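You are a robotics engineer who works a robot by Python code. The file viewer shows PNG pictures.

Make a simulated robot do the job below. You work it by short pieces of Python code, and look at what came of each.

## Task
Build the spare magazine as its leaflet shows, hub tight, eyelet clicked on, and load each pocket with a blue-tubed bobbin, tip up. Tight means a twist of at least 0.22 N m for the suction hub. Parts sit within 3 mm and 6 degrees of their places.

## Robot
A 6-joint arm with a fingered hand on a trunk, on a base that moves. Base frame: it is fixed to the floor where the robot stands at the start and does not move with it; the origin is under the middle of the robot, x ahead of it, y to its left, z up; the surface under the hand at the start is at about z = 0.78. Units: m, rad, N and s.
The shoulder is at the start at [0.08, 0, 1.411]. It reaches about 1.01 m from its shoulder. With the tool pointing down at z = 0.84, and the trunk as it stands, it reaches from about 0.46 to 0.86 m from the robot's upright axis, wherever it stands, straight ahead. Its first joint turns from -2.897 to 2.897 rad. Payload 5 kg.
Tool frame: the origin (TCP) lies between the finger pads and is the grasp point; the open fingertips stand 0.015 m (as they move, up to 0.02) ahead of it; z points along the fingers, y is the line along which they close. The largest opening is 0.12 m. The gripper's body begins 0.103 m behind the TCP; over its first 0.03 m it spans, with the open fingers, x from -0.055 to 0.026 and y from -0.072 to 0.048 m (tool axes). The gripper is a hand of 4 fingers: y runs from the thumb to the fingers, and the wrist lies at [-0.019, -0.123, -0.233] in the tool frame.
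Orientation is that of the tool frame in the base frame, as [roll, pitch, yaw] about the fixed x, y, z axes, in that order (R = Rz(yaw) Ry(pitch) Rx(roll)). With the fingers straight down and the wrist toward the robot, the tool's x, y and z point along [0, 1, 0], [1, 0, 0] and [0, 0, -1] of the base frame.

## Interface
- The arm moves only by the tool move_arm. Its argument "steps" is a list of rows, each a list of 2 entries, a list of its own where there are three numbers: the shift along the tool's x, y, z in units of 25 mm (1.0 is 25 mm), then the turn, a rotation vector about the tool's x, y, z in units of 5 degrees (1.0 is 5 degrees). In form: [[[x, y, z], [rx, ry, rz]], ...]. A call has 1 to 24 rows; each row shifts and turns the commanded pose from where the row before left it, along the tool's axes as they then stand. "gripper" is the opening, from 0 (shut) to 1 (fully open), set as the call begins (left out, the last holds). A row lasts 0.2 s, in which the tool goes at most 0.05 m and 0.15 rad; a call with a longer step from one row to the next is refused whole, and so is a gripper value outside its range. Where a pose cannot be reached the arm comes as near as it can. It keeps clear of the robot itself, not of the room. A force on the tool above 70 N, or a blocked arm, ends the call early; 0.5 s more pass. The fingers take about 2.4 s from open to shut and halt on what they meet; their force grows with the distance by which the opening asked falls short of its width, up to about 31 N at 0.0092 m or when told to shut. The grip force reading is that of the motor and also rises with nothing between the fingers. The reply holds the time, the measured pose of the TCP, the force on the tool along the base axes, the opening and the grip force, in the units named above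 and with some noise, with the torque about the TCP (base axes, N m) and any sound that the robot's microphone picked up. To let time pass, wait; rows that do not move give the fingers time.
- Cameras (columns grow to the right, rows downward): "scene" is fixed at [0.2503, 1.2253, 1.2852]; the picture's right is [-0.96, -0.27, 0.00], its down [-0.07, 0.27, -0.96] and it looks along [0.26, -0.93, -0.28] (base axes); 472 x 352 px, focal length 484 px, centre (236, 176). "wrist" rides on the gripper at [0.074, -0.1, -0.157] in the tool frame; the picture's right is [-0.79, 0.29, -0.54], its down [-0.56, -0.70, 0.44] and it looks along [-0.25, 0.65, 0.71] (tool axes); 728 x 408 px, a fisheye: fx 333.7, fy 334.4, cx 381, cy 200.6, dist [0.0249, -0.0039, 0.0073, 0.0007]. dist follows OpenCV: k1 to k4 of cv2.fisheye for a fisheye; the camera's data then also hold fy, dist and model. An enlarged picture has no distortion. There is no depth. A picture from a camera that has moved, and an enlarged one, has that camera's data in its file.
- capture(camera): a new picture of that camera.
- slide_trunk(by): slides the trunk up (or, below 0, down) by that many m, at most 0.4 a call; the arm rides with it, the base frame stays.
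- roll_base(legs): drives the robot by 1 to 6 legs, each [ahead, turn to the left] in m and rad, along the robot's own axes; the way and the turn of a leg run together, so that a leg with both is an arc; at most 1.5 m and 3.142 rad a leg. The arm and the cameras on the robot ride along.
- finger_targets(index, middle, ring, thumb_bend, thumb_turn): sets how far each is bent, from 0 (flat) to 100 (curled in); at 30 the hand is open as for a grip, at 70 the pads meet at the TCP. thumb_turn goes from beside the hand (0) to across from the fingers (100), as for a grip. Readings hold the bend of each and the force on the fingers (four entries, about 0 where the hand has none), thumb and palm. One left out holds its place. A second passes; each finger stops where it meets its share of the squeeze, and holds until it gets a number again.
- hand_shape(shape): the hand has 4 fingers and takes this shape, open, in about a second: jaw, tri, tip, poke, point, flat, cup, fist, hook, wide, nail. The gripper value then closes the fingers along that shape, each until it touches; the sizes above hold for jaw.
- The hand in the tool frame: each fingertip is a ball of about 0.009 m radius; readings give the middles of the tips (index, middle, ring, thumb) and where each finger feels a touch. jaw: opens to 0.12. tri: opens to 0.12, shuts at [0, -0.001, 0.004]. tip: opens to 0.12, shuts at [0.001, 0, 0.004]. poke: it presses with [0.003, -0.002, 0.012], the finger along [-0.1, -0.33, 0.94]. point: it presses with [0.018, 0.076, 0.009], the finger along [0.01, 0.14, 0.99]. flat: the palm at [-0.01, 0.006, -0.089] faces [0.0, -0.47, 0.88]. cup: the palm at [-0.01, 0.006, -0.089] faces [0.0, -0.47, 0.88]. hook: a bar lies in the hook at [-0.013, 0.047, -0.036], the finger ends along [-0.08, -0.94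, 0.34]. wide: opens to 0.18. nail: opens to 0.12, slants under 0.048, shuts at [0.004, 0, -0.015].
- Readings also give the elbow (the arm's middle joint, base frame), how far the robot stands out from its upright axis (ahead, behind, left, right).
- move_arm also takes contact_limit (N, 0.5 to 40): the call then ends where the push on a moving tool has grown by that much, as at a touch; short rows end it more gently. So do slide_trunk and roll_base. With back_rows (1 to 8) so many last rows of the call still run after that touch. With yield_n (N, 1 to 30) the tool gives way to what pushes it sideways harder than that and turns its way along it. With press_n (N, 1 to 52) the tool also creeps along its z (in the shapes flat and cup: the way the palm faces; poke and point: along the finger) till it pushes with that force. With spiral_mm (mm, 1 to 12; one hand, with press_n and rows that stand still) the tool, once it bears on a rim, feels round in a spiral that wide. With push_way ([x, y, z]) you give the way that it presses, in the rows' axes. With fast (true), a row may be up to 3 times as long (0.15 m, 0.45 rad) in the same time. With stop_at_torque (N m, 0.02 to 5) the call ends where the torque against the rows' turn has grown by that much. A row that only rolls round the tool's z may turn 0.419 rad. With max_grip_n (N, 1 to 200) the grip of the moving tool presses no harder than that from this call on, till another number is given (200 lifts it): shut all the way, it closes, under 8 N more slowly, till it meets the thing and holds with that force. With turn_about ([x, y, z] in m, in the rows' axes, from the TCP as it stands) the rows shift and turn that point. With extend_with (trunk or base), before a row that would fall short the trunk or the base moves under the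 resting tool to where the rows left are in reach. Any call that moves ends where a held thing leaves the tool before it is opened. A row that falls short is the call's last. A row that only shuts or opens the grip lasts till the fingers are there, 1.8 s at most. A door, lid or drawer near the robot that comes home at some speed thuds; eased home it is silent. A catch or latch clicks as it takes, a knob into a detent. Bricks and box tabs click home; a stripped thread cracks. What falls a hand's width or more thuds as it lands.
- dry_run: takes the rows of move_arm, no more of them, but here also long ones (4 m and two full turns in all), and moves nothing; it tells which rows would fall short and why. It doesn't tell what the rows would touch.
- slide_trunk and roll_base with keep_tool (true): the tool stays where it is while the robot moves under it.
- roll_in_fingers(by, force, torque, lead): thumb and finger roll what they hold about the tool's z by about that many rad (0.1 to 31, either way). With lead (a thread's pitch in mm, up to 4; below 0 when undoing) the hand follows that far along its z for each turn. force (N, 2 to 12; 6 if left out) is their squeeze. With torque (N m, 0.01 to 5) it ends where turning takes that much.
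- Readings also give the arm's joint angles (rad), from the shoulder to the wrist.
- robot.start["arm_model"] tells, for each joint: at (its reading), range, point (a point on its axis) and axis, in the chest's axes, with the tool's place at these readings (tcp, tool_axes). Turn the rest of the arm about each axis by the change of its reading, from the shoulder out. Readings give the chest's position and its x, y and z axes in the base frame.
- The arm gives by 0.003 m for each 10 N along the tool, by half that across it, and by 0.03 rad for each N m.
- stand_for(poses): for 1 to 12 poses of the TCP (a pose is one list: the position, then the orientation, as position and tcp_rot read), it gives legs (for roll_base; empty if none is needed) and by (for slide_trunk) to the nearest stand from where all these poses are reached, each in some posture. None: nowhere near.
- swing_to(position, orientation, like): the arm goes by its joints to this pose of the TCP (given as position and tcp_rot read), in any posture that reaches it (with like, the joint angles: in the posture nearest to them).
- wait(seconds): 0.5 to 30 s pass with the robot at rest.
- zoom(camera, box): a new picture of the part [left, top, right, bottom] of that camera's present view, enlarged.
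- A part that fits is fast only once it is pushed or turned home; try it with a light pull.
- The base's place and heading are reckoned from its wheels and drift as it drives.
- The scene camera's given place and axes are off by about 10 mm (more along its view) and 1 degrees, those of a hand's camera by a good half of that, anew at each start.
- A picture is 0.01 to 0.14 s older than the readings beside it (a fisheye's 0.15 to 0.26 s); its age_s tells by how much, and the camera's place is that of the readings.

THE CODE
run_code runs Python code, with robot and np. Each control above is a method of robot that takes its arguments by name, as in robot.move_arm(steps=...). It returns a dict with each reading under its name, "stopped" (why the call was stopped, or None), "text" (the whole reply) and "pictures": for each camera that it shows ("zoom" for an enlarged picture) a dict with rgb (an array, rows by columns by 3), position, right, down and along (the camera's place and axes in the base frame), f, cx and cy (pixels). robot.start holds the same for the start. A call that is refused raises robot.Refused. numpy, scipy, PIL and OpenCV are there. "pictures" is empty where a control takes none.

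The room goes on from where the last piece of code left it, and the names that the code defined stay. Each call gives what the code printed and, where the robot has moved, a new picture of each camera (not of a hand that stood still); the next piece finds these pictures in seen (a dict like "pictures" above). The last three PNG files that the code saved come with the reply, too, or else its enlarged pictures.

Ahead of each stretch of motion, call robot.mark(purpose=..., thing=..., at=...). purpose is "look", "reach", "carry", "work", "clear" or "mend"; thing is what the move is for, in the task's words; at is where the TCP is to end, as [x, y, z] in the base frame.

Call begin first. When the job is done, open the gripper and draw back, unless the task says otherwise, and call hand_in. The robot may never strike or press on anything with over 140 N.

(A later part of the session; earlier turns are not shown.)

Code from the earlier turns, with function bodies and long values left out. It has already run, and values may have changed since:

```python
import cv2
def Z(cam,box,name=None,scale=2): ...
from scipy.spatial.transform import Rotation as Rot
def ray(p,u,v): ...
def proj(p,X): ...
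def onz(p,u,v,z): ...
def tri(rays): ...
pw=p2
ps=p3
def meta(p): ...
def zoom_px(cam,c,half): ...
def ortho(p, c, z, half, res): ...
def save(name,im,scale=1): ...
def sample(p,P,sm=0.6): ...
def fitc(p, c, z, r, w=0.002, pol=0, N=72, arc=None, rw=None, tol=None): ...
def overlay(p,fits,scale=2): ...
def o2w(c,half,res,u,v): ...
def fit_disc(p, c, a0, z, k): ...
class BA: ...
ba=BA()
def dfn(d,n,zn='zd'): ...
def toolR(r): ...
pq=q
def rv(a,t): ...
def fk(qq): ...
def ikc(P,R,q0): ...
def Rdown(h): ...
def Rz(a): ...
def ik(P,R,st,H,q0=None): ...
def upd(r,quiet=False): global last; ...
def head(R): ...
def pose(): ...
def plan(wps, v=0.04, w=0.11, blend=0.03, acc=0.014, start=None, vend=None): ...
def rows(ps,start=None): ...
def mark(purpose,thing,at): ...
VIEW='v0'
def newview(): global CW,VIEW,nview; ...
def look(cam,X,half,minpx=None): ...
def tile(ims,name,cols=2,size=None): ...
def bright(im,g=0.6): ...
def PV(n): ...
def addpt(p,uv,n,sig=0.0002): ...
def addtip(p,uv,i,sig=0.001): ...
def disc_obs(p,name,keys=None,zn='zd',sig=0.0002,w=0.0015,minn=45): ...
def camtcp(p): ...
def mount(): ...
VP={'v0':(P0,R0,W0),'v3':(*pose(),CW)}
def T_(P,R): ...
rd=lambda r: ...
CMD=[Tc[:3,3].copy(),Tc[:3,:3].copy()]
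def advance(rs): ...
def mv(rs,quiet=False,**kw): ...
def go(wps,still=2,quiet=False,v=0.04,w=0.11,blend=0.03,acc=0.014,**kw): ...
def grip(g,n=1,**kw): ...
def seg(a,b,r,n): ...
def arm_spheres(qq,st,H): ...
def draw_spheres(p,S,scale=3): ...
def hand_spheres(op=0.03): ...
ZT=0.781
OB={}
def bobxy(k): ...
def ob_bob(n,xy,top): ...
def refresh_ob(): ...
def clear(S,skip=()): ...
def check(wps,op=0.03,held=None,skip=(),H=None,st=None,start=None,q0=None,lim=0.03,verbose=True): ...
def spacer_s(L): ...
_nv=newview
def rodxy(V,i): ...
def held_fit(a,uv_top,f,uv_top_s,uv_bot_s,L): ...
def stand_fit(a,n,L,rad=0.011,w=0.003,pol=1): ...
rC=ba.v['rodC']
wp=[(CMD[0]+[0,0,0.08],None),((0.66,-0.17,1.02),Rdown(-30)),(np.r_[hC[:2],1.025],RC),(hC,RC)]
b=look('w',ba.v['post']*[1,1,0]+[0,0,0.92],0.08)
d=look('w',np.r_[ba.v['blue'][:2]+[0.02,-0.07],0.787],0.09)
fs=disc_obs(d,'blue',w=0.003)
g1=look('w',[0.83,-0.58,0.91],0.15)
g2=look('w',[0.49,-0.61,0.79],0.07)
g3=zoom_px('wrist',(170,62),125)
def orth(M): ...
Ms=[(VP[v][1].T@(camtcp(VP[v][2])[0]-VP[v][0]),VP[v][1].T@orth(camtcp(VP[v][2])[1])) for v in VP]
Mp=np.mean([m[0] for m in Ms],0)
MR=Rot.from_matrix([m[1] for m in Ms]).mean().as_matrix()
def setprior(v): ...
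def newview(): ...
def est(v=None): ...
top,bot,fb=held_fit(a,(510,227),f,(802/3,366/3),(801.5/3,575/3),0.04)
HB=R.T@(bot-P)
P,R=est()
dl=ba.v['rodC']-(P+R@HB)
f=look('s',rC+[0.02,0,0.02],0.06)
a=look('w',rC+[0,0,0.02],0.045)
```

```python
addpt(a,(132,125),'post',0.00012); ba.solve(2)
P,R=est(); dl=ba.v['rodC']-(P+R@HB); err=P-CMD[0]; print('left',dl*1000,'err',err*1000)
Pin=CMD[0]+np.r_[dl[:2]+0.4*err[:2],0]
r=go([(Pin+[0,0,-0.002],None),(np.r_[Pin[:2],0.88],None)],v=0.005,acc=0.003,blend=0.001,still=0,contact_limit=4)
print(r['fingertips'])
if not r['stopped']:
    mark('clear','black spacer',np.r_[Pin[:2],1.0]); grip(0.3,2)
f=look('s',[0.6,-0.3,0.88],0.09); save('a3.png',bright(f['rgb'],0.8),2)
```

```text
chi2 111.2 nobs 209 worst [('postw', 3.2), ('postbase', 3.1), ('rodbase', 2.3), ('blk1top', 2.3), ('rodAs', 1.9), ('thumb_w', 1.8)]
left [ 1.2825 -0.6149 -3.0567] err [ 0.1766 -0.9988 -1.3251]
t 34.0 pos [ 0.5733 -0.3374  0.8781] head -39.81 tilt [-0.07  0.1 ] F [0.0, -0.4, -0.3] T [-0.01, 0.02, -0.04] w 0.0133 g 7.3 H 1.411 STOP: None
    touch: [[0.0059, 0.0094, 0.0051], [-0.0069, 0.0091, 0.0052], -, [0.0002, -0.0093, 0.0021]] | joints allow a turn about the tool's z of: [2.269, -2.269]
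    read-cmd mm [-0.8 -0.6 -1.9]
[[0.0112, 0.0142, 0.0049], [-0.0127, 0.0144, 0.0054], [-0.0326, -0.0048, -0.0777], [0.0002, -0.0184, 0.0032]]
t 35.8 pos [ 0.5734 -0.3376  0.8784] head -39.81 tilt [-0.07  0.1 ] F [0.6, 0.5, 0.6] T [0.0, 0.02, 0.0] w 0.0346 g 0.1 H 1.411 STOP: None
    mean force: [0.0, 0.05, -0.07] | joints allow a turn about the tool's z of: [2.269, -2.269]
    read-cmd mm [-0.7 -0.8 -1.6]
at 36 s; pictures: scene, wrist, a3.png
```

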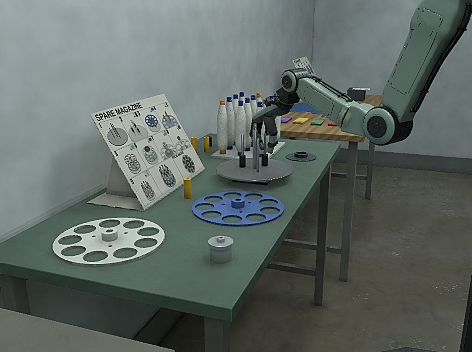

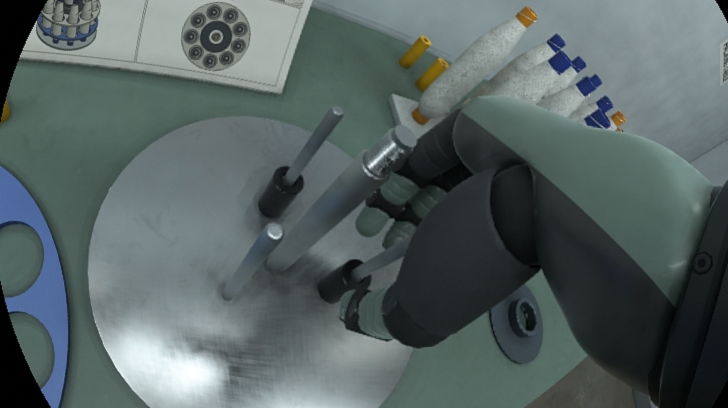

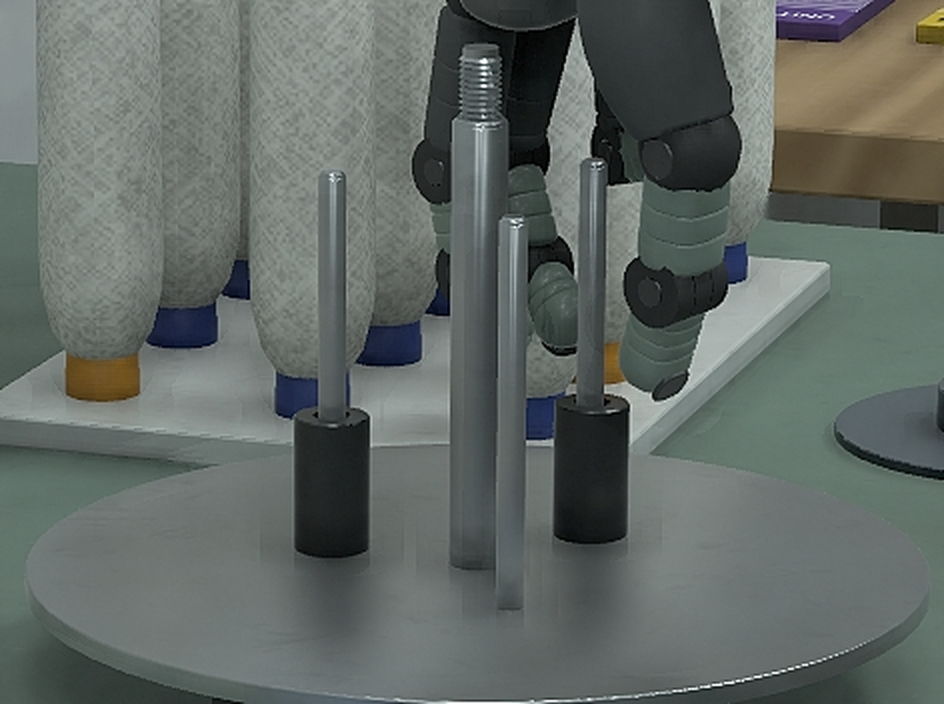

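```python
refresh_ob(); V=ba.v
for n in('blk3','yel1','yel2','yel3'): OB[n]=[(*V[n][:2],0.78,V[n][2],0.011)]
OB['plate']=[(*V['post'][:2],0.78,0.816,0.13)]
cs=ba.cam(ps); LF=[onz(cs,561/3,506/3,ZT),onz(cs,797/3,348/3,ZT),tri([ray(cs,350/3,130/3),ray(ba.cam(pw),1178/2,86/2)])[0]]; WL=[onz(cs,815/3,207/3,ZT),onz(cs,0,630/3,ZT)]
g1=ba.cam(g1); print('back edge',onz(g1,0,602/2,ZT),onz(g1,590/2,815/2,ZT),WL)
EY=onz(ba.cam(pq),1035/2,1340/2,ZT+0.008); g2=ba.cam(g2); CAP=onz(g2,550/1.5,531/1.5,ZT+0.016); print('eyelet',EY,'cap',CAP)
def evalp(P,R,st,H,op=0.038,skip=()):
    qq,e,mg,_=ik(P,R,st,H)
    if e>1e-3: return -1,-1,None
    s=hand_spheres(op); s[:,:3]=s[:,:3]@R.T+P
    c=clear(np.vstack([s,arm_spheres(qq,st,H)]),skip); c.pop('table'); n=min(c,key=c.get)
    return c[n],mg,n
def Rt(h,tx=0,ty=0): return Rdown(h)@Rot.from_rotvec(np.radians([tx,ty,0])).as_matrix()
import time; t0=time.time()
for st in [(0.08,-0.3,0),(0.12,-0.3,0),(0.16,-0.3,0),(0.12,-0.24,0),(0.16,-0.24,0)]:
    print('stand',st)
    for n,P,hs in [('blk3',V['blk3']-[0,0,0.008],(-55,-65,-75,-85,-95)),('yel3',V['yel3']-[0,0,0.01],(-55,-65,-75,-85,-95)),('yel2',V['yel2']-[0,0,0.01],(-35,-45,-55,-65,-75))]:
        out=[]
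        for H in(1.2,1.3,1.41):
            b=max([(evalp(P,Rt(h),st,H,skip=(n,)),h) for h in hs],key=lambda x:x[0][0] if x[0][1]>0.15 else -2)
            out.append('H%.2f h%d c%d m%.2f %s'%(H,b[1],b[0][0]*1000,b[0][1],b[0][2]))
        print('  ',n,out)
    print('   white',[round(evalp(np.r_[V['white'][:2],0.805],Rt(42),st,H)[1],2) for H in(1.2,1.3,1.41,1.5)],'eyelet',[tuple(np.round(evalp(EY,Rt(h),st,H)[:2],3)) for h,H in((0,1.3),(10,1.3),(10,1.41),(10,1.5))])
print(time.time()-t0)
```

```text
back edge [ 1.0007 -0.5183  0.781 ] [ 0.9816 -0.7503  0.781 ] [array([ 0.9639, -0.9314,  0.781 ]), array([1.0771, 0.3403, 0.781 ])]
eyelet [ 0.675 -0.865  0.789] cap [ 0.4841 -0.6087  0.797 ]
stand (0.08, -0.3, 0)
   blk3 ['H1.20 h-75 c3 m0.26 bob00', 'H1.30 h-55 c-1000 m-1.00 None', 'H1.41 h-55 c-1000 m-1.00 None']
   yel3 ['H1.20 h-85 c8 m0.42 bob00', 'H1.30 h-85 c8 m0.51 bob00', 'H1.41 h-55 c-19 m0.49 bob00']
   yel2 ['H1.20 h-55 c25 m0.67 yel3', 'H1.30 h-55 c25 m0.56 yel3', 'H1.41 h-35 c-1000 m-1.00 None']
   white [-1, -1, -1, -1] eyelet [(np.int64(-1), np.int64(-1)), (np.int64(-1), np.int64(-1)), (np.int64(-1), np.int64(-1)), (np.int64(-1), np.int64(-1))]
stand (0.12, -0.3, 0)
   blk3 ['H1.20 h-95 c-4 m0.34 wall', 'H1.30 h-75 c4 m0.48 bob00', 'H1.41 h-55 c-1000 m-1.00 None']
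   yel3 ['H1.20 h-95 c5 m0.27 bob10', 'H1.30 h-85 c8 m0.51 bob00', 'H1.41 h-85 c8 m0.36 bob00']
   yel2 ['H1.20 h-75 c15 m0.47 rodC', 'H1.30 h-55 c25 m0.77 yel3', 'H1.41 h-55 c25 m0.42 yel3']
   white [np.float64(0.55), -1, -1, -1] eyelet [(np.float64(0.014), np.float64(0.566)), (np.int64(-1), np.int64(-1)), (np.int64(-1), np.int64(-1)), (np.int64(-1), np.int64(-1))]
stand (0.16, -0.3, 0)
   blk3 ['H1.20 h-85 c-24 m0.46 bob00', 'H1.30 h-85 c-3 m0.69 bob00', 'H1.41 h-65 c4 m0.44 bob10']
   yel3 ['H1.20 h-75 c-8 m0.29 rodC', 'H1.30 h-85 c8 m0.43 bob00', 'H1.41 h-85 c8 m0.70 bob00']
   yel2 ['H1.20 h-45 c0 m0.50 rodC', 'H1.30 h-55 c25 m0.68 yel3', 'H1.41 h-55 c25 m0.82 yel3']
   white [np.float64(0.83), np.float64(0.54), -1, -1] eyelet [(np.float64(0.014), np.float64(0.691)), (np.float64(0.035), np.float64(0.548)), (np.int64(-1), np.int64(-1)), (np.int64(-1), np.int64(-1))]
stand (0.12, -0.24, 0)
   blk3 ['H1.20 h-75 c-9 m0.51 bob01', 'H1.30 h-55 c-8 m0.31 bob10', 'H1.41 h-55 c-1000 m-1.00 None']
   yel3 ['H1.20 h-85 c8 m0.41 bob00', 'H1.30 h-85 c8 m0.62 bob00', 'H1.41 h-75 c0 m0.31 bob00']
   yel2 ['H1.20 h-75 c14 m0.57 post', 'H1.30 h-55 c25 m0.75 yel3', 'H1.41 h-35 c-1000 m-1.00 None']
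   white [np.float64(0.8), np.float64(0.64), -1, -1] eyelet [(np.int64(-1), np.int64(-1)), (np.int64(-1), np.int64(-1)), (np.int64(-1), np.int64(-1)), (np.int64(-1), np.int64(-1))]
stand (0.16, -0.24, 0)
   blk3 ['H1.20 h-95 c-8 m0.56 bob00', 'H1.30 h-85 c11 m0.35 bob00', 'H1.41 h-55 c-1000 m-1.00 None']
   yel3 ['H1.20 h-65 c-12 m0.42 rodC', 'H1.30 h-85 c8 m0.52 bob00', 'H1.41 h-85 c8 m0.64 bob00']
   yel2 ['H1.20 h-35 c-10 m0.59 rodC', 'H1.30 h-55 c25 m0.76 yel3', 'H1.41 h-55 c25 m0.64 yel3']
   white [np.float64(0.7), np.float64(0.9), np.float64(0.29), -1] eyelet [(np.int64(-1), np.int64(-1)), (np.int64(-1), np.int64(-1)), (np.int64(-1), np.int64(-1)), (np.int64(-1), np.int64(-1))]
9.370291948318481
at 36 s; pictures: none, as the robot has not moved
```

```python
t0=time.time()
print(Rt(0,15)@np.array([-0.019,-0.123,-0.233]),Rt(0,0,10)@np.array([-0.019,-0.123,-0.233]))
def evalq(P,R,st,H,op=0.038,skip=()):
    qq,e,mg,_=ik(P,R,st,H)
    if e>1e-3: return -1,-1,None
    s=hand_spheres(op); s[:,:3]=s[:,:3]@R.T+P
    c=clear(np.vstack([s,arm_spheres(qq,st,H)]),skip); c.pop('table')
    for k in c:
        if k[:3] in('yel','blk'): c[k]+=0.02
    n=min(c,key=c.get); return c[n],mg,n
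for st in [(0.14,-0.28,0),(0.18,-0.28,0),(0.22,-0.28,0)]:
    print('stand',st)
    for n,P,hs in [('blk3',V['blk3']-[0,0,0.008],(-45,-55,-65,-75,-85)),('yel3',V['yel3']-[0,0,0.01],(-55,-65,-75,-85,-95))]:
        for tx,ty in((0,0),(-10,0),(-15,0),(0,-8),(-10,-8)):
            out=[]
            for H in(1.33,1.41):
                b=max([(evalq(P,Rt(h,tx,ty),st,H,skip=(n,)),h) for h in hs],key=lambda x:x[0][0] if x[0][1]>0.15 else -2)
                out.append('H%.2f h%d c%d m%.2f %s'%(H,b[1],b[0][0]*1000,b[0][1],b[0][2]))
            print('  ',n,tx,ty,out)
print(time.time()-t0)
```

```text
[-0.0585 -0.019   0.2569] [-0.123  -0.0592  0.2262]
stand (0.14, -0.28, 0)
   blk3 0 0 ['H1.33 h-75 c7 m0.44 bob00', 'H1.41 h-45 c-1000 m-1.00 None']
   blk3 -10 0 ['H1.33 h-85 c0 m0.17 bob00', 'H1.41 h-55 c-33 m0.46 bob00']
   blk3 -15 0 ['H1.33 h-85 c1 m0.21 bob00', 'H1.41 h-45 c-37 m0.64 bob10']
   blk3 0 -8 ['H1.33 h-65 c15 m0.17 bob00', 'H1.41 h-45 c-1000 m-1.00 None']
   blk3 -10 -8 ['H1.33 h-65 c-17 m0.60 bob00', 'H1.41 h-45 c-33 m0.44 bob00']
   yel3 0 0 ['H1.33 h-85 c8 m0.57 bob00', 'H1.41 h-85 c8 m0.58 bob00']
   yel3 -10 0 ['H1.33 h-95 c10 m0.55 bob00', 'H1.41 h-85 c4 m0.58 bob00']
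   yel3 -15 0 ['H1.33 h-95 c8 m0.56 bob00', 'H1.41 h-85 c2 m0.54 bob00']
   yel3 0 -8 ['H1.33 h-85 c21 m0.55 wall', 'H1.41 h-75 c19 m0.44 bob00']
   yel3 -10 -8 ['H1.33 h-85 c23 m0.58 bob00', 'H1.41 h-75 c13 m0.55 bob00']
stand (0.18, -0.28, 0)
   blk3 0 0 ['H1.33 h-85 c0 m0.70 bob00', 'H1.41 h-75 c15 m0.37 bob00']
   blk3 -10 0 ['H1.33 h-85 c-8 m0.77 bob00', 'H1.41 h-75 c-10 m0.55 bob00']
   blk3 -15 0 ['H1.33 h-85 c-1 m0.78 bob00', 'H1.41 h-75 c-11 m0.57 bob00']
   blk3 0 -8 ['H1.33 h-75 c5 m0.60 bob00', 'H1.41 h-55 c12 m0.48 bob00']
   blk3 -10 -8 ['H1.33 h-85 c0 m0.47 wall', 'H1.41 h-65 c-9 m0.52 bob00']
   yel3 0 0 ['H1.33 h-85 c8 m0.49 bob00', 'H1.41 h-85 c8 m0.69 bob00']
   yel3 -10 0 ['H1.33 h-95 c10 m0.47 bob00', 'H1.41 h-95 c10 m0.65 bob00']
   yel3 -15 0 ['H1.33 h-95 c8 m0.49 bob00', 'H1.41 h-95 c8 m0.64 bob00']
   yel3 0 -8 ['H1.33 h-85 c21 m0.44 wall', 'H1.41 h-85 c21 m0.65 wall']
   yel3 -10 -8 ['H1.33 h-85 c23 m0.50 bob00', 'H1.41 h-85 c23 m0.68 bob00']
stand (0.22, -0.28, 0)
   blk3 0 0 ['H1.33 h-85 c-9 m0.66 bob00', 'H1.41 h-85 c11 m0.66 bob00']
   blk3 -10 0 ['H1.33 h-85 c-10 m0.73 bob00', 'H1.41 h-85 c-2 m0.70 bob00']
   blk3 -15 0 ['H1.33 h-85 c0 m0.76 bob00', 'H1.41 h-85 c1 m0.69 bob00']
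   blk3 0 -8 ['H1.33 h-75 c-6 m0.68 bob00', 'H1.41 h-75 c15 m0.56 wall']
   blk3 -10 -8 ['H1.33 h-85 c0 m0.68 wall', 'H1.41 h-85 c0 m0.36 wall']
   yel3 0 0 ['H1.33 h-85 c8 m0.44 bob00', 'H1.41 h-85 c8 m0.62 bob00']
   yel3 -10 0 ['H1.33 h-95 c5 m0.42 post', 'H1.41 h-95 c10 m0.58 bob00']
   yel3 -15 0 ['H1.33 h-95 c1 m0.44 post', 'H1.41 h-95 c8 m0.59 bob00']
   yel3 0 -8 ['H1.33 h-75 c15 m0.45 post', 'H1.41 h-85 c21 m0.56 wall']
   yel3 -10 -8 ['H1.33 h-75 c9 m0.54 post', 'H1.41 h-85 c23 m0.61 bob00']
4.710265159606934
at 36 s; pictures: none, as the robot has not moved
```

```python
for st in [(0.14,-0.28,0),(0.18,-0.28,0),(0.22,-0.28,0)]:
    print('stand',st)
    for n,P,hs in [('blk3',V['blk3']-[0,0,0.008],(-25,-35,-45,-55,-65,-75,-85)),('yel3',V['yel3']-[0,0,0.01],(-55,-65,-75,-85,-95))]:
        for tx,ty in((0,-8),(8,0),(14,0),(8,-6)):
            out=[]
            for H in(1.33,1.37,1.41,1.45):
                b=max([(evalq(P,Rt(h,tx,ty),st,H,skip=(n,)),h) for h in hs],key=lambda x:x[0][0] if x[0][1]>0.2 else -2)
                out.append('H%.2f h%d c%d m%.2f %s'%(H,b[1],b[0][0]*1000,b[0][1],b[0][2]) if b[0][1]>0.2 else '--')
            print('  ',n,tx,ty,out)
```

```text
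stand (0.14, -0.28, 0)
   blk3 0 -8 ['H1.33 h-55 c5 m0.53 bob00', 'H1.37 h-45 c0 m0.41 bob10', '--', '--']
   blk3 8 0 ['H1.33 h-55 c17 m0.35 bob10', '--', '--', '--']
   blk3 14 0 ['--', '--', '--', '--']
   blk3 8 -6 ['H1.33 h-35 c19 m0.33 bob10', '--', '--', '--']
   yel3 0 -8 ['H1.33 h-85 c21 m0.55 wall', 'H1.37 h-85 c21 m0.43 wall', 'H1.41 h-75 c19 m0.44 bob00', 'H1.45 h-65 c11 m0.35 bob00']
   yel3 8 0 ['H1.33 h-85 c10 m0.54 bob10', 'H1.37 h-85 c10 m0.65 bob10', 'H1.41 h-85 c10 m0.50 bob10', 'H1.45 h-75 c7 m0.29 bob00']
   yel3 14 0 ['H1.33 h-75 c18 m0.56 bob10', 'H1.37 h-75 c18 m0.68 bob10', 'H1.41 h-75 c18 m0.49 bob10', '--']
   yel3 8 -6 ['H1.33 h-75 c24 m0.57 bob00', 'H1.37 h-75 c24 m0.62 bob00', 'H1.41 h-75 c24 m0.32 bob00', 'H1.45 h-55 c10 m0.37 bob00']
stand (0.18, -0.28, 0)
   blk3 0 -8 ['H1.33 h-75 c5 m0.60 bob00', 'H1.37 h-75 c15 m0.27 wall', 'H1.41 h-55 c12 m0.48 bob00', 'H1.45 h-35 c-10 m0.29 bob10']
   blk3 8 0 ['H1.33 h-75 c13 m0.68 bob02', 'H1.37 h-75 c28 m0.47 wall', 'H1.41 h-55 c17 m0.27 bob10', '--']
   blk3 14 0 ['H1.33 h-65 c26 m0.55 bob10', '--', '--', '--']
   blk3 8 -6 ['H1.33 h-65 c20 m0.61 bob00', 'H1.37 h-65 c32 m0.31 wall', 'H1.41 h-35 c19 m0.23 bob10', '--']
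   yel3 0 -8 ['H1.33 h-85 c21 m0.44 wall', 'H1.37 h-85 c21 m0.54 wall', 'H1.41 h-85 c21 m0.65 wall', 'H1.45 h-85 c21 m0.35 wall']
   yel3 8 0 ['H1.33 h-85 c10 m0.45 bob10', 'H1.37 h-85 c10 m0.54 bob10', 'H1.41 h-85 c10 m0.65 bob10', 'H1.45 h-85 c10 m0.68 bob10']
   yel3 14 0 ['H1.33 h-75 c18 m0.46 bob10', 'H1.37 h-75 c18 m0.56 bob10', 'H1.41 h-75 c18 m0.68 bob10', 'H1.45 h-75 c18 m0.67 bob10']
   yel3 8 -6 ['H1.33 h-75 c24 m0.46 bob00', 'H1.37 h-75 c24 m0.56 bob00', 'H1.41 h-75 c24 m0.68 bob00', 'H1.45 h-75 c24 m0.59 bob00']
stand (0.22, -0.28, 0)
   blk3 0 -8 ['H1.33 h-75 c-6 m0.68 bob00', 'H1.37 h-75 c3 m0.77 bob00', 'H1.41 h-75 c15 m0.56 wall', 'H1.45 h-65 c17 m0.45 bob00']
   blk3 8 0 ['H1.33 h-85 c-3 m0.62 bob01', 'H1.37 h-75 c12 m0.78 bob01', 'H1.41 h-75 c27 m0.65 bob00', 'H1.45 h-75 c28 m0.27 wall']
   blk3 14 0 ['H1.33 h-85 c7 m0.60 bob02', 'H1.37 h-25 c23 m0.67 bob20', 'H1.41 h-65 c33 m0.52 bob10', '--']
   blk3 8 -6 ['H1.33 h-75 c2 m0.65 bob01', 'H1.37 h-65 c17 m0.77 bob01', 'H1.41 h-65 c30 m0.58 bob00', 'H1.45 h-55 c29 m0.33 bob10']
   yel3 0 -8 ['H1.33 h-75 c15 m0.45 post', 'H1.37 h-85 c21 m0.47 wall', 'H1.41 h-85 c21 m0.56 wall', 'H1.45 h-85 c21 m0.67 wall']
   yel3 8 0 ['H1.33 h-85 c10 m0.38 bob10', 'H1.37 h-85 c10 m0.47 bob10', 'H1.41 h-85 c10 m0.58 bob10', 'H1.45 h-85 c10 m0.69 bob10']
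   yel3 14 0 ['H1.33 h-75 c17 m0.38 bob01', 'H1.37 h-75 c18 m0.48 bob10', 'H1.41 h-75 c18 m0.59 bob10', 'H1.45 h-75 c18 m0.71 bob10']
   yel3 8 -6 ['H1.33 h-75 c24 m0.39 bob00', 'H1.37 h-75 c24 m0.49 bob00', 'H1.41 h-75 c24 m0.59 bob00', 'H1.45 h-75 c24 m0.71 bob00']
at 36 s; pictures: none, as the robot has not moved
```

```python
def dry(wps):
    return robot.dry_run(steps=rows(wps,(CMD[0],CMD[1])))
r=dry([((0.6,0,0.9),Rdown(0)),((0.42,0,0.88),Rdown(0))]); print(r.keys()); print(r['text'])
for dz in(-0.68,-0.6,-0.53,-0.45,-0.33):
    for h in(0,70):
        ws=[((0.62,0,1.411+dz),Rdown(h))]+[((0.08+d,0,1.411+dz),Rdown(h)) for d in np.arange(0.52,0.26,-0.02)]
        t=dry(ws)['text'].split('\n')
        print(dz,h,[l[:170] for l in t if not l.startswith('fingertips')][:2])
```

```text
Traceback (most recent call last):
  File "code40", line 4, in <module>
    r=dry([((0.6,0,0.9),Rdown(0)),((0.42,0,0.88),Rdown(0))]); print(r.keys()); print(r['text'])
  File "code40", line 3, in dry
    return robot.dry_run(steps=rows(wps,(CMD[0],CMD[1])))
                               ~~~~^^^^^^^^^^^^^^^^^^^^^
  File "code13", line 38, in rows
    out.append([[float(x) for x in (R.T@(P2-P)/0.025).round(5)],[float(x) for x in (np.degrees(Rot.from_matrix(R.T@R2).as_rotvec())/5).round(5)]]); P,R=P2,R2
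                                         ~~^~
TypeError: unsupported operand type(s) for -: 'tuple' and 'tuple'
at 36 s; pictures: none, as the robot has not moved
```

```python
def dry(wps):
    return robot.dry_run(steps=rows([(np.array(p,float),R) for p,R in wps],(CMD[0],CMD[1])))
r=dry([((0.6,0,0.9),Rdown(0)),((0.42,0,0.88),Rdown(0))]); print(r.keys()); print(r['text'])
ds=np.arange(0.52,0.26,-0.02); print(dict(zip(range(2,20),ds.round(2))))
for dz in(-0.68,-0.6,-0.53,-0.45,-0.33):
    for h in(0,70):
        ws=[((0.62,0,1.411+dz),Rdown(h))]+[((0.08+d,0,1.411+dz),Rdown(h)) for d in ds]
        t=dry(ws)['text'].split('\n')
        print(dz,h,[l[:200] for l in t if not l.startswith('fingertips')][:2])
```

```text
dict_keys(['stopped', 'text', 'would fall short', 'fingertips at the last pose, as now bent (base frame)', 'pictures'])
would fall short: row 2 (row 2: the arm would meet the robot's body; short by 0.027 m and 0.0 rad; the last pose is in reach with the trunk moved by -0.1 m; with extend_with the robot looks for a place from which the rows are in reach)
fingertips at the last pose, as now bent (base frame): [[0.447, 0.011, 0.874], [0.447, -0.012, 0.874], [0.412, -0.033, 0.945], [0.392, 0.0, 0.875]]
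{2: np.float64(0.52), 3: np.float64(0.5), 4: np.float64(0.48), 5: np.float64(0.46), 6: np.float64(0.44), 7: np.float64(0.42), 8: np.float64(0.4), 9: np.float64(0.38), 10: np.float64(0.36), 11: np.float64(0.34), 12: np.float64(0.32), 13: np.float64(0.3), 14: np.float64(0.28)}
-0.68 0 ["would fall short: row 10, 11, 12, 13, 14 (row 10: the arm would meet the robot's body; short by 0.018 m and 0.0 rad; no clear posture reaches the last pose from here; it does with the base -0.1 m ahea"]
-0.68 70 ['every row is in reach']
-0.6 0 ["would fall short: row 10, 11, 12, 13, 14 (row 10: the arm would meet the robot's body; short by 0.02 m and 0.0 rad; no clear posture reaches the last pose from here; it does with the base -0.1 m ahead"]
-0.6 70 ['every row is in reach']
-0.53 0 ["would fall short: row 10, 11, 12, 13, 14 (row 10: the arm would meet the robot's body; short by 0.006 m and 0.0 rad; no clear posture reaches the last pose from here; it does with the base -0.1 m ahea"]
-0.53 70 ['every row is in reach']
-0.45 0 ["would fall short: row 12, 13, 14 (row 12: the arm would meet the robot's body; short by 0.009 m and 0.0 rad; no clear posture reaches the last pose from here; it does with the base -0.1 m ahead and 0."]
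-0.45 70 ['would fall short: row 6, 7, 8, 9, 10, 11, 12, 13, 14 (row 6: joint 5 at its end (1 is at the shoulder); short by 0.008 m and 0.0 rad; the last pose is in reach with the trunk moved by 0.1 m; with exte']
-0.33 0 ['would fall short: row 6, 7, 8, 9, 10, 11, 12, 13, 14 (row 6: joint 5 at its end (1 is at the shoulder); short by 0.019 m and 0.0 rad; no clear posture reaches the last pose from here; it does with the']
-0.33 70 ['would fall short: row 1, 2, 3, 4, 5, 6, 7, 8, 9, 10, 11, 12, 13, 14 (row 1: joint 5 at its end (1 is at the shoulder); short by 0.056 m and 0.262 rad; no clear posture reaches the last pose from here;']
at 36 s; pictures: scene, wrist
```

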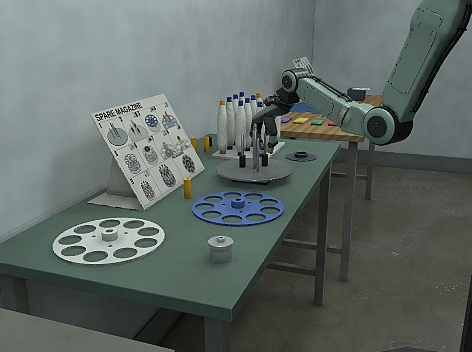

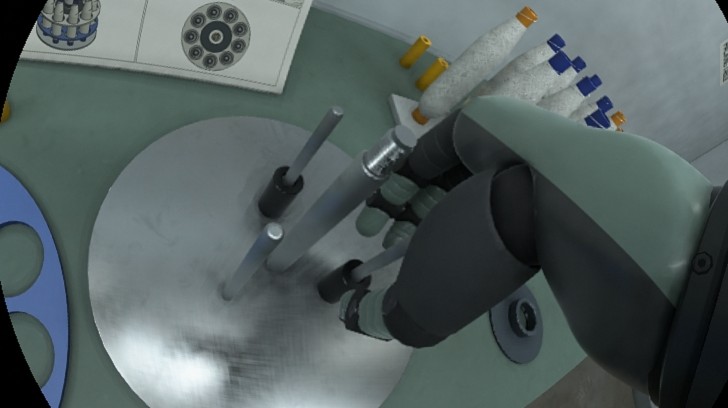

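```python
for dz,d in((-0.68,0.378),(-0.6,0.38),(-0.53,0.366),(-0.45,0.329)):
    qq,e,mg,pts=ik((0.08+d,0,1.411+dz),Rdown(0),(0,0,0),1.411); print(dz,qq.round(2),pts[2])
_ik=ik
def ik(P,R,st,H,q0=None):
    qq,e,mg,pts=_ik(P,R,st,H,q0); return qq,e,min(mg,qq[1]+0.04),pts
def mgn(P,R,st,H):
    qq,e,mg,_=ik(P,R,st,H); return mg if e<1e-3 else -1
t0=time.time()
for sx,sy in [(0.10,-0.35),(0.10,-0.45),(0.13,-0.4),(0.13,-0.47),(0.16,-0.5),(0.16,-0.55),(0.13,-0.53)]:
    st=(sx,sy,0); print('stand',st)
    for H in(1.35,1.41,1.47):
        out=[]
        for n,P in [('blk3',V['blk3']-[0,0,0.008]),('yel3',V['yel3']-[0,0,0.01])]:
            b=max([(evalq(P,Rt(h,tx,ty),st,H,skip=(n,)),h,tx,ty) for h in(-35,-50,-65,-80) for tx,ty in((8,-5),(12,-3),(0,-8))],key=lambda x:x[0][0] if x[0][1]>0.2 else -2)
            out.append('%s h%d,%d,%d c%d m%.2f %s'%(n,*b[1:],b[0][0]*1000,b[0][1],b[0][2]) if b[0][1]>0.2 else '--')
        m={n:round(min(mgn(np.r_[V[k][:2],z],Rdown(h),st,H) for z in zs),2) for n,k,h,zs in[('B70','rodB',70,(0.89,1.02)),('A45','rodA',45,(0.91,1.03)),('C-20','rodC',-20,(0.91,1.03)),('mag20','post',20,(0.9,1.03)),('blue','blue',20,(0.805,))]}
        print('  H',H,out,{k:float(v) for k,v in m.items()})
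print(time.time()-t0)
```

```text
-0.68 [ 0.08 -0.3   0.    1.85  0.06 -0.9  -0.1 ] [-0.0029  0.0062  1.0106]
-0.6 [ 0.08 -0.3   0.    2.08  0.05 -1.14 -0.08] [-0.0024  0.0061  1.0105]
-0.53 [ 0.08 -0.3   0.    2.29  0.05 -1.35 -0.07] [-0.002   0.0065  1.0105]
-0.45 [ 0.09 -0.3   0.    2.55  0.06 -1.61 -0.07] [-0.0012  0.0076  1.0103]
stand (0.1, -0.35, 0)
  H 1.35 ['blk3 h-50,0,-8 c7 m0.32 bob10', 'yel3 h-80,8,-5 c23 m0.44 bob10'] {'B70': -0.22, 'A45': -0.1, 'C-20': -0.16, 'mag20': -0.1, 'blue': 0.11}
  H 1.41 ['--', 'yel3 h-35,12,-3 c16 m0.57 bob00'] {'B70': -0.09, 'A45': 0.05, 'C-20': -0.15, 'mag20': -0.07, 'blue': 0.09}
  H 1.47 ['--', 'yel3 h-35,0,-8 c-19 m0.53 bob00'] {'B70': 0.05, 'A45': 0.09, 'C-20': -0.2, 'mag20': -0.11, 'blue': 0.09}
stand (0.1, -0.45, 0)
  H 1.35 ['blk3 h-65,8,-5 c30 m0.27 bob10', 'yel3 h-80,8,-5 c23 m0.49 bob10'] {'B70': -0.13, 'A45': -0.04, 'C-20': -0.18, 'mag20': -0.07, 'blue': 0.29}
  H 1.41 ['blk3 h-50,0,-8 c6 m0.28 bob00', 'yel3 h-80,12,-3 c21 m0.34 bob10'] {'B70': 0.02, 'A45': 0.12, 'C-20': -0.07, 'mag20': -0.04, 'blue': 0.27}
  H 1.47 ['--', 'yel3 h-35,12,-3 c16 m0.46 bob00'] {'B70': 0.06, 'A45': 0.09, 'C-20': -0.12, 'mag20': -0.08, 'blue': 0.28}
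stand (0.13, -0.4, 0)
  H 1.35 ['blk3 h-65,12,-3 c28 m0.52 bob10', 'yel3 h-80,8,-5 c23 m0.45 bob10'] {'B70': -0.2, 'A45': -0.11, 'C-20': -0.21, 'mag20': -0.12, 'blue': 0.15}
  H 1.41 ['blk3 h-50,8,-5 c24 m0.33 bob10', 'yel3 h-80,8,-5 c23 m0.62 bob10'] {'B70': -0.06, 'A45': 0.06, 'C-20': -0.19, 'mag20': -0.14, 'blue': 0.13}
  H 1.47 ['--', 'yel3 h-65,12,-3 c18 m0.44 bob00'] {'B70': -0.03, 'A45': 0.01, 'C-20': -0.24, 'mag20': -0.18, 'blue': 0.13}
stand (0.13, -0.47, 0)
  H 1.35 ['blk3 h-65,12,-3 c16 m0.65 bob12', 'yel3 h-80,0,-8 c21 m0.39 bob02'] {'B70': -0.13, 'A45': -0.06, 'C-20': -0.22, 'mag20': -0.1, 'blue': 0.29}
  H 1.41 ['blk3 h-65,12,-3 c33 m0.39 wall', 'yel3 h-80,8,-5 c23 m0.54 bob10'] {'B70': 0.02, 'A45': 0.07, 'C-20': -0.11, 'mag20': -0.09, 'blue': 0.27}
  H 1.47 ['blk3 h-35,0,-8 c-10 m0.56 bob10', 'yel3 h-80,12,-3 c21 m0.33 bob10'] {'B70': -0.0, 'A45': 0.03, 'C-20': -0.17, 'mag20': -0.14, 'blue': 0.27}
stand (0.16, -0.5, 0)
  H 1.35 ['blk3 h-80,8,-5 c0 m0.47 bob02', 'yel3 h-80,0,-8 c0 m0.29 bob02'] {'B70': -0.13, 'A45': -0.08, 'C-20': -0.26, 'mag20': -0.12, 'blue': 0.31}
  H 1.41 ['blk3 h-65,12,-3 c25 m0.70 bob10', 'yel3 h-80,8,-5 c23 m0.42 bob10'] {'B70': -0.01, 'A45': 0.02, 'C-20': -0.13, 'mag20': -0.13, 'blue': 0.29}
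  H 1.47 ['blk3 h-65,8,-5 c35 m0.42 wall', 'yel3 h-80,8,-5 c23 m0.61 bob10'] {'B70': -0.05, 'A45': -0.03, 'C-20': -0.18, 'mag20': -0.18, 'blue': 0.3}
stand (0.16, -0.55, 0)
  H 1.35 ['blk3 h-80,0,-8 c-7 m0.42 bob02', 'yel3 h-80,0,-8 c-12 m0.24 bob02'] {'B70': -0.07, 'A45': -0.04, 'C-20': -0.26, 'mag20': -0.09, 'blue': 0.42}
  H 1.41 ['blk3 h-65,12,-3 c19 m0.64 bob12', 'yel3 h-80,0,-8 c23 m0.39 bob00'] {'B70': 0.04, 'A45': 0.06, 'C-20': -0.1, 'mag20': -0.06, 'blue': 0.41}
  H 1.47 ['blk3 h-65,12,-3 c33 m0.55 wall', 'yel3 h-80,8,-5 c23 m0.58 bob10'] {'B70': -0.0, 'A45': 0.01, 'C-20': -0.09, 'mag20': -0.11, 'blue': 0.43}
stand (0.13, -0.53, 0)
  H 1.35 ['blk3 h-80,12,-3 c7 m0.52 wall', 'yel3 h-80,0,-8 c9 m0.34 bob02'] {'B70': -0.07, 'A45': -0.02, 'C-20': -0.22, 'mag20': -0.07, 'blue': 0.41}
  H 1.41 ['blk3 h-65,12,-3 c30 m0.58 bob10', 'yel3 h-80,8,-5 c23 m0.49 bob10'] {'B70': 0.08, 'A45': 0.11, 'C-20': -0.06, 'mag20': -0.03, 'blue': 0.4}
  H 1.47 ['blk3 h-35,12,-3 c27 m0.36 wall', 'yel3 h-80,12,-3 c21 m0.40 bob10'] {'B70': 0.04, 'A45': 0.06, 'C-20': -0.07, 'mag20': -0.07, 'blue': 0.42}
17.519335508346558
at 36 s; pictures: none, as the robot has not moved
```

```python
import re
ds=np.arange(0.42,0.2,-0.015)
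for az in(-60,-40,-20,20,40,60):
    u=np.array([np.cos(np.radians(az)),np.sin(np.radians(az)),0]); o=np.array([0.08,0,1.411-0.62])
    ws=[(o+0.55*np.array([np.cos(np.radians(az/2)),np.sin(np.radians(az/2)),0]),Rdown(az/2)),(o+0.5*u,Rdown(az))]+[(o+d*u,Rdown(az)) for d in ds]
    t=dry(ws)['text'].split('\n')[0]; m=re.search(r'\(row (\d+): ([^;]*); short by ([\d.]+)',t)
    if m:
        d=ds[int(m.group(1))-3]+float(m.group(3)); print(az,round(d,3),m.group(2),_ik(o+d*u,Rdown(az),(0,0,0),1.411)[0].round(2))
    else: print(az,t[:80])
```

```text
-60 every row is in reach
-40 0.372 the arm would meet the robot's body [ 0.78 -0.32  0.    2.04  0.05 -1.07 -0.09]
-20 0.388 the arm would meet the robot's body [ 0.42 -0.28  0.    2.01  0.05 -1.08 -0.08]
20 0.387 the arm would meet the robot's body [-0.28 -0.28  0.    2.01  0.05 -1.08 -0.08]
40 0.383 the arm would meet the robot's body [-0.62 -0.29  0.    2.02  0.05 -1.08 -0.08]
60 0.346 the arm would meet the robot's body [-0.96 -0.39  0.    2.08  0.06 -1.05 -0.1 ]
at 36 s; pictures: scene, wrist
```

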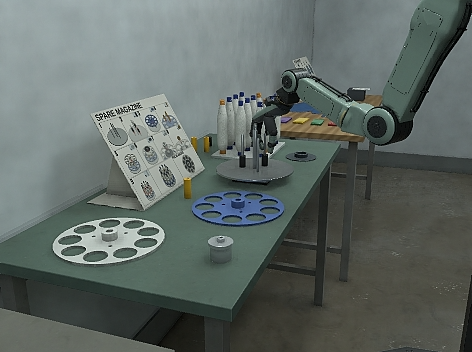

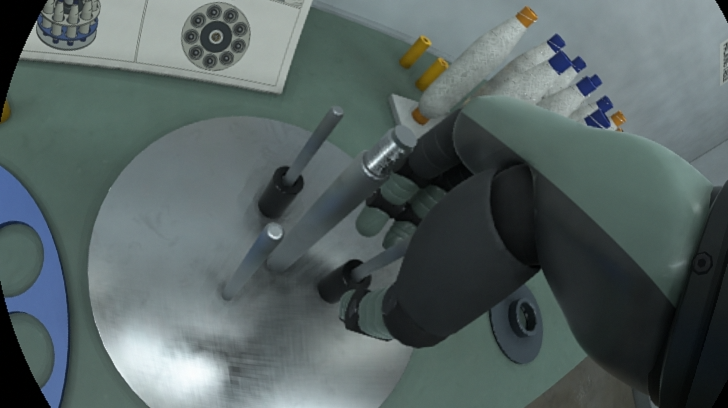

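```python
for az in(65,70,75,85):
    u=np.array([np.cos(np.radians(az)),np.sin(np.radians(az)),0]); o=np.array([0.08,0,1.411-0.62])
    ws=[(o+0.55*np.array([np.cos(np.radians(az/2)),np.sin(np.radians(az/2)),0]),Rdown(az/2)),(o+0.5*u,Rdown(az))]+[(o+d*u,Rdown(az)) for d in ds]
    t=dry(ws)['text'].split('\n')[0]; m=re.search(r'\(row (\d+): ([^;]*); short by ([\d.]+)',t)
    if m:
        d=ds[int(m.group(1))-3]+float(m.group(3)); print(az,round(d,3),m.group(2),_ik(o+d*u,Rdown(az),(0,0,0),1.411)[0].round(2))
    else: print(az,t[:80])
def ik(P,R,st,H,q0=None):
    qq,e,mg,pts=_ik(P,R,st,H,q0); lo=np.interp(abs(qq[0]),[0.6,0.96,1.1],[-0.28,-0.38,-0.55]); return qq,e,min(mg,qq[1]-lo),pts
def stand_of(ax,ay,hd): hd=np.radians(hd); return (ax-0.08*np.cos(hd),ay-0.08*np.sin(hd),hd)
for ax,ay in [(0.22,-0.33),(0.26,-0.33),(0.26,-0.37),(0.29,-0.38)]:
    st=stand_of(ax,ay,-68); print('axis',ax,ay,'stand',np.round(st,2))
    for H in(1.25,1.35,1.41,1.47,1.55):
        out=[]
        for n,P in [('blk3',V['blk3']-[0,0,0.008]),('yel3',V['yel3']-[0,0,0.01]),('yel2',V['yel2']-[0,0,0.01])]:
            b=max([(evalq(P,Rt(h,tx,ty),st,H,skip=(n,)),h,tx,ty) for h in(-50,-65,-80) for tx,ty in((8,-5),(12,-3),(0,-8),(0,0))],key=lambda x:x[0][0] if x[0][1]>0.15 else -2)
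            out.append('%s h%d,%d,%d c%d m%.2f'%(n,*b[1:],b[0][0]*1000,b[0][1]) if b[0][1]>0.15 else '--')
        m={n:round(min(mgn(np.r_[k[:2],z],Rdown(h),st,H) for z in zs),2) for n,k,h,zs in[('B70',V['rodB'],70,(0.89,1.01)),('A45',V['rodA'],45,(0.91,1.02)),('C-20',V['rodC'],-20,(0.91,1.02)),('mag',V['post'],10,(0.9,1.03)),('white',V['white'],48,(0.805,)),('hub',V['hub_top'],60,(0.81,)),('cap',CAP,-30,(0.8,)),('eye',EY,5,(0.795,))]}
        print('  H',H,out,' '.join('%s %.2f'%kv for kv in m.items()))
```

```text
65 0.293 the arm would meet the robot's body [-1.02 -0.52  0.    2.16  0.08 -1.   -0.14]
70 every row is in reach
75 every row is in reach
85 every row is in reach
axis 0.22 -0.33 stand [ 0.19 -0.26 -1.19]
  H 1.25 ['blk3 h-80,12,-3 c0 m0.56', 'yel3 h-80,0,-8 c23 m0.32', 'yel2 h-65,0,0 c23 m0.52'] B70 -0.43 A45 -0.36 C-20 -0.58 mag -0.55 white -1.00 hub 0.61 cap 0.17 eye 0.51
  H 1.35 ['blk3 h-65,8,-5 c35 m0.17', 'yel3 h-80,8,-5 c23 m0.52', 'yel2 h-65,0,0 c32 m0.75'] B70 -0.26 A45 -0.14 C-20 -0.15 mag -0.15 white -1.00 hub 0.61 cap 0.05 eye 0.63
  H 1.41 ['blk3 h-50,0,-8 c7 m0.31', 'yel3 h-80,8,-5 c23 m0.55', 'yel2 h-65,0,0 c32 m0.62'] B70 -0.12 A45 0.02 C-20 -0.04 mag 0.02 white -1.00 hub 0.61 cap 0.03 eye -1.00
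  H 1.47 ['--', 'yel3 h-65,12,-3 c18 m0.17', 'yel2 h-50,0,0 c19 m0.37'] B70 0.02 A45 0.18 C-20 0.07 mag 0.12 white -1.00 hub 0.61 cap 0.03 eye -1.00
  H 1.55 ['--', '--', '--'] B70 0.22 A45 0.34 C-20 0.18 mag 0.26 white -1.00 hub -1.00 cap 0.07 eye -1.00
axis 0.26 -0.33 stand [ 0.23 -0.26 -1.19]
  H 1.25 ['blk3 h-80,0,-8 c-24 m0.46', 'yel3 h-80,8,-5 c12 m0.20', 'yel2 h-50,8,-5 c16 m0.41'] B70 -0.46 A45 -0.42 C-20 -0.69 mag -0.66 white 0.65 hub 0.55 cap 0.12 eye 0.44
  H 1.35 ['blk3 h-65,12,-3 c13 m0.72', 'yel3 h-80,8,-5 c23 m0.42', 'yel2 h-65,0,0 c32 m0.67'] B70 -0.29 A45 -0.19 C-20 -0.23 mag -0.19 white -1.00 hub 0.55 cap 0.00 eye 0.68
  H 1.41 ['blk3 h-65,12,-3 c33 m0.32', 'yel3 h-80,8,-5 c23 m0.58', 'yel2 h-65,0,0 c32 m0.82'] B70 -0.15 A45 -0.02 C-20 -0.13 mag -0.08 white -1.00 hub 0.55 cap -0.02 eye 0.47
  H 1.47 ['blk3 h-50,0,-8 c7 m0.28', 'yel3 h-80,8,-5 c23 m0.61', 'yel2 h-65,0,0 c32 m0.65'] B70 0.00 A45 0.15 C-20 -0.01 mag 0.03 white -1.00 hub 0.55 cap -0.02 eye -1.00
  H 1.55 ['--', 'yel3 h-50,0,-8 c-5 m0.44', '--'] B70 0.20 A45 0.22 C-20 0.08 mag 0.16 white -1.00 hub 0.31 cap 0.03 eye -1.00
axis 0.26 -0.37 stand [ 0.23 -0.3  -1.19]
  H 1.25 ['blk3 h-80,0,-8 c-30 m0.40', 'yel3 h-65,0,-8 c11 m0.29', 'yel2 h-65,8,-5 c16 m0.31'] B70 -0.45 A45 -0.42 C-20 -0.64 mag -0.66 white -1.00 hub 0.52 cap 0.03 eye 0.38
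  H 1.35 ['blk3 h-80,12,-3 c7 m0.60', 'yel3 h-80,0,-8 c23 m0.39', 'yel2 h-65,0,0 c32 m0.62'] B70 -0.25 A45 -0.16 C-20 -0.21 mag -0.19 white -1.00 hub 0.52 cap -0.09 eye 0.61
  H 1.41 ['blk3 h-65,12,-3 c31 m0.61', 'yel3 h-80,8,-5 c23 m0.52', 'yel2 h-65,0,0 c32 m0.77'] B70 -0.09 A45 0.02 C-20 -0.12 mag -0.08 white -1.00 hub 0.52 cap -0.11 eye 0.77
  H 1.47 ['blk3 h-50,8,-5 c24 m0.33', 'yel3 h-80,8,-5 c23 m0.70', 'yel2 h-65,0,0 c32 m0.73'] B70 0.07 A45 0.20 C-20 0.00 mag 0.03 white -1.00 hub 0.52 cap -0.10 eye 0.39
  H 1.55 ['--', 'yel3 h-50,12,-3 c15 m0.38', '--'] B70 0.28 A45 0.34 C-20 0.10 mag 0.16 white -1.00 hub -1.00 cap -0.06 eye -1.00
axis 0.29 -0.38 stand [ 0.26 -0.31 -1.19]
  H 1.25 ['blk3 h-80,0,-8 c-38 m0.33', 'yel3 h-65,0,-8 c11 m0.24', 'yel2 h-65,8,-5 c14 m0.24'] B70 -0.48 A45 -0.47 C-20 -0.67 mag -0.76 white 0.42 hub 0.46 cap -0.04 eye 0.33
  H 1.35 ['blk3 h-80,0,-8 c-14 m0.54', 'yel3 h-80,0,-8 c23 m0.33', 'yel2 h-65,0,0 c32 m0.56'] B70 -0.26 A45 -0.18 C-20 -0.28 mag -0.23 white -1.00 hub 0.46 cap -0.15 eye 0.54
  H 1.41 ['blk3 h-65,12,-3 c18 m0.74', 'yel3 h-80,8,-5 c23 m0.45', 'yel2 h-65,0,0 c32 m0.71'] B70 -0.09 A45 0.01 C-20 -0.17 mag -0.15 white -1.00 hub 0.46 cap -0.17 eye 0.70
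  H 1.47 ['blk3 h-65,12,-3 c33 m0.56', 'yel3 h-80,8,-5 c23 m0.62', 'yel2 h-65,0,0 c32 m0.87'] B70 0.09 A45 0.19 C-20 -0.04 mag -0.03 white -1.00 hub 0.46 cap -0.16 eye 0.67
  H 1.55 ['blk3 h-50,0,0 c-12 m0.17', 'yel3 h-80,8,-5 c23 m0.40', 'yel2 h-65,0,0 c32 m0.40'] B70 0.27 A45 0.30 C-20 0.04 mag 0.09 white -1.00 hub -1.00 cap -0.11 eye -1.00
at 36 s; pictures: scene, wrist
```

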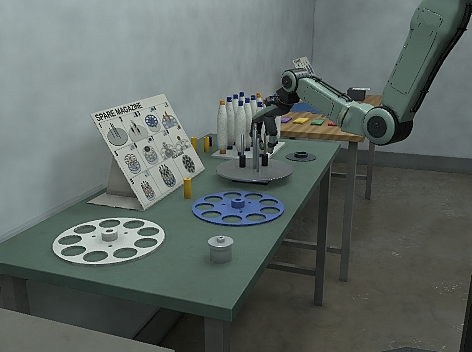

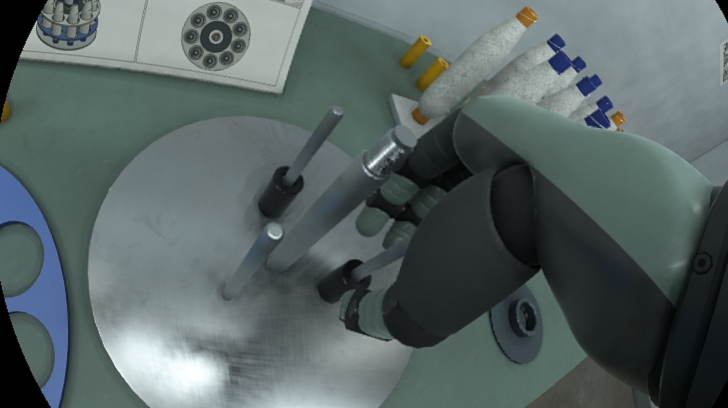

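```python
for ax,ay in [(0.20,-0.5),(0.23,-0.5),(0.20,-0.55),(0.23,-0.55),(0.23,-0.6)]:
    st=stand_of(ax,ay,-30); print('axis',ax,ay,'stand',np.round(st,2),'leg',round(np.hypot(st[0]-0.40,st[1]+0.82),3))
    for H in(1.41,1.44,1.47):
        out=[]; bb={}
        for n,P in [('blk3',V['blk3']-[0,0,0.008]),('yel3',V['yel3']-[0,0,0.01]),('yel2',V['yel2']-[0,0,0.01])]:
            b=max([(evalq(P,Rt(h,tx,ty),st,H,skip=(n,)),h,tx,ty) for h in(-50,-60,-70,-80) for tx,ty in((8,-5),(4,-7),(0,-8),(0,0))],key=lambda x:x[0][0]-0.0005*abs(x[2]) if x[0][1]>0.2 else -2)
            out.append('%s h%d,%d,%d c%d m%.2f'%(n,*b[1:],b[0][0]*1000,b[0][1]) if b[0][1]>0.2 else '--'); bb[n]=b[2:]
        m={n:round(min(mgn(np.r_[k[:2],z],R,st,H) for z in zs),2) for n,k,R,zs in[('B70',V['rodB'],Rt(70,*bb['blk3']),(0.89,1.01)),('A45',V['rodA'],Rt(45,*bb['yel3']),(0.91,1.03)),('C-15',V['rodC'],Rt(-15),(0.91,1.02)),('mag',V['post'],Rt(30),(0.9,1.02)),('blue',V['blue'],Rt(30),(0.805,)),('yel1',V['yel1'],Rt(20),(0.83,))]}
        print('  H',H,out,' '.join('%s %.2f'%kv for kv in m.items()))
```

```text
axis 0.2 -0.5 stand [ 0.13 -0.46 -0.52] leg 0.45
  H 1.41 ['blk3 h-60,8,-5 c27 m0.46', 'yel3 h-80,0,-8 c23 m0.42', 'yel2 h-70,0,0 c29 m0.47'] B70 0.01 A45 0.18 C-15 0.03 mag 0.17 blue 0.83 yel1 0.96
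  H 1.44 ['blk3 h-50,8,-5 c24 m0.35', 'yel3 h-80,8,-5 c23 m0.37', 'yel2 h-60,0,0 c29 m0.50'] B70 0.09 A45 0.11 C-15 0.12 mag 0.25 blue 0.84 yel1 0.99
  H 1.47 ['blk3 h-60,0,0 c-2 m0.27', 'yel3 h-70,8,-5 c18 m0.31', 'yel2 h-50,0,0 c19 m0.45'] B70 0.25 A45 0.20 C-15 0.21 mag 0.25 blue 0.84 yel1 0.86
axis 0.23 -0.5 stand [ 0.16 -0.46 -0.52] leg 0.432
  H 1.41 ['blk3 h-70,4,-7 c25 m0.64', 'yel3 h-80,0,-8 c23 m0.46', 'yel2 h-70,0,0 c29 m0.67'] B70 0.07 A45 0.15 C-15 -0.00 mag 0.13 blue 0.79 yel1 0.91
  H 1.44 ['blk3 h-70,4,-7 c25 m0.41', 'yel3 h-80,0,-8 c23 m0.56', 'yel2 h-70,0,0 c29 m0.64'] B70 0.16 A45 0.25 C-15 0.09 mag 0.17 blue 0.79 yel1 1.00
  H 1.47 ['blk3 h-60,8,-5 c31 m0.34', 'yel3 h-80,0,-8 c23 m0.29', 'yel2 h-70,0,0 c29 m0.38'] B70 0.17 A45 0.28 C-15 0.19 mag 0.19 blue 0.80 yel1 1.00
axis 0.2 -0.55 stand [ 0.13 -0.51 -0.52] leg 0.411
  H 1.41 ['blk3 h-60,8,-5 c25 m0.56', 'yel3 h-80,0,-8 c23 m0.33', 'yel2 h-70,0,0 c29 m0.41'] B70 0.05 A45 0.21 C-15 0.01 mag 0.20 blue 0.92 yel1 0.89
  H 1.44 ['blk3 h-50,8,-5 c23 m0.49', 'yel3 h-80,8,-5 c23 m0.35', 'yel2 h-60,0,0 c29 m0.45'] B70 0.14 A45 0.14 C-15 0.09 mag 0.29 blue 0.95 yel1 0.77
  H 1.47 ['blk3 h-60,0,0 c-2 m0.42', 'yel3 h-70,8,-5 c18 m0.28', 'yel2 h-50,0,0 c19 m0.43'] B70 0.30 A45 0.23 C-15 0.17 mag 0.36 blue 0.97 yel1 0.59
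axis 0.23 -0.55 stand [ 0.16 -0.51 -0.52] leg 0.392
  H 1.41 ['blk3 h-70,4,-7 c22 m0.66', 'yel3 h-80,0,-8 c23 m0.42', 'yel2 h-70,0,0 c29 m0.63'] B70 0.11 A45 0.18 C-15 -0.03 mag 0.18 blue 0.88 yel1 0.96
  H 1.44 ['blk3 h-70,4,-7 c25 m0.50', 'yel3 h-80,0,-8 c23 m0.53', 'yel2 h-70,0,0 c29 m0.60'] B70 0.20 A45 0.28 C-15 0.06 mag 0.24 blue 0.91 yel1 0.91
  H 1.47 ['blk3 h-60,8,-5 c31 m0.48', 'yel3 h-80,4,-7 c24 m0.39', 'yel2 h-70,0,0 c29 m0.26'] B70 0.21 A45 0.29 C-15 0.14 mag 0.29 blue 0.92 yel1 0.78
axis 0.23 -0.6 stand [ 0.16 -0.56 -0.52] leg 0.353
  H 1.41 ['blk3 h-70,8,-5 c22 m0.61', 'yel3 h-80,0,-8 c23 m0.40', 'yel2 h-70,0,0 c29 m0.61'] B70 0.08 A45 0.21 C-15 -0.04 mag 0.19 blue 0.94 yel1 0.78
  H 1.44 ['blk3 h-70,4,-7 c25 m0.52', 'yel3 h-80,0,-8 c23 m0.45', 'yel2 h-70,0,0 c29 m0.50'] B70 0.24 A45 0.30 C-15 0.03 mag 0.29 blue 0.98 yel1 0.63
  H 1.47 ['blk3 h-60,8,-5 c30 m0.53', 'yel3 h-80,8,-5 c23 m0.49', 'yel2 h-60,0,0 c29 m0.52'] B70 0.25 A45 0.23 C-15 0.11 mag 0.36 blue 0.84 yel1 0.36
at 36 s; pictures: none, as the robot has not moved
```

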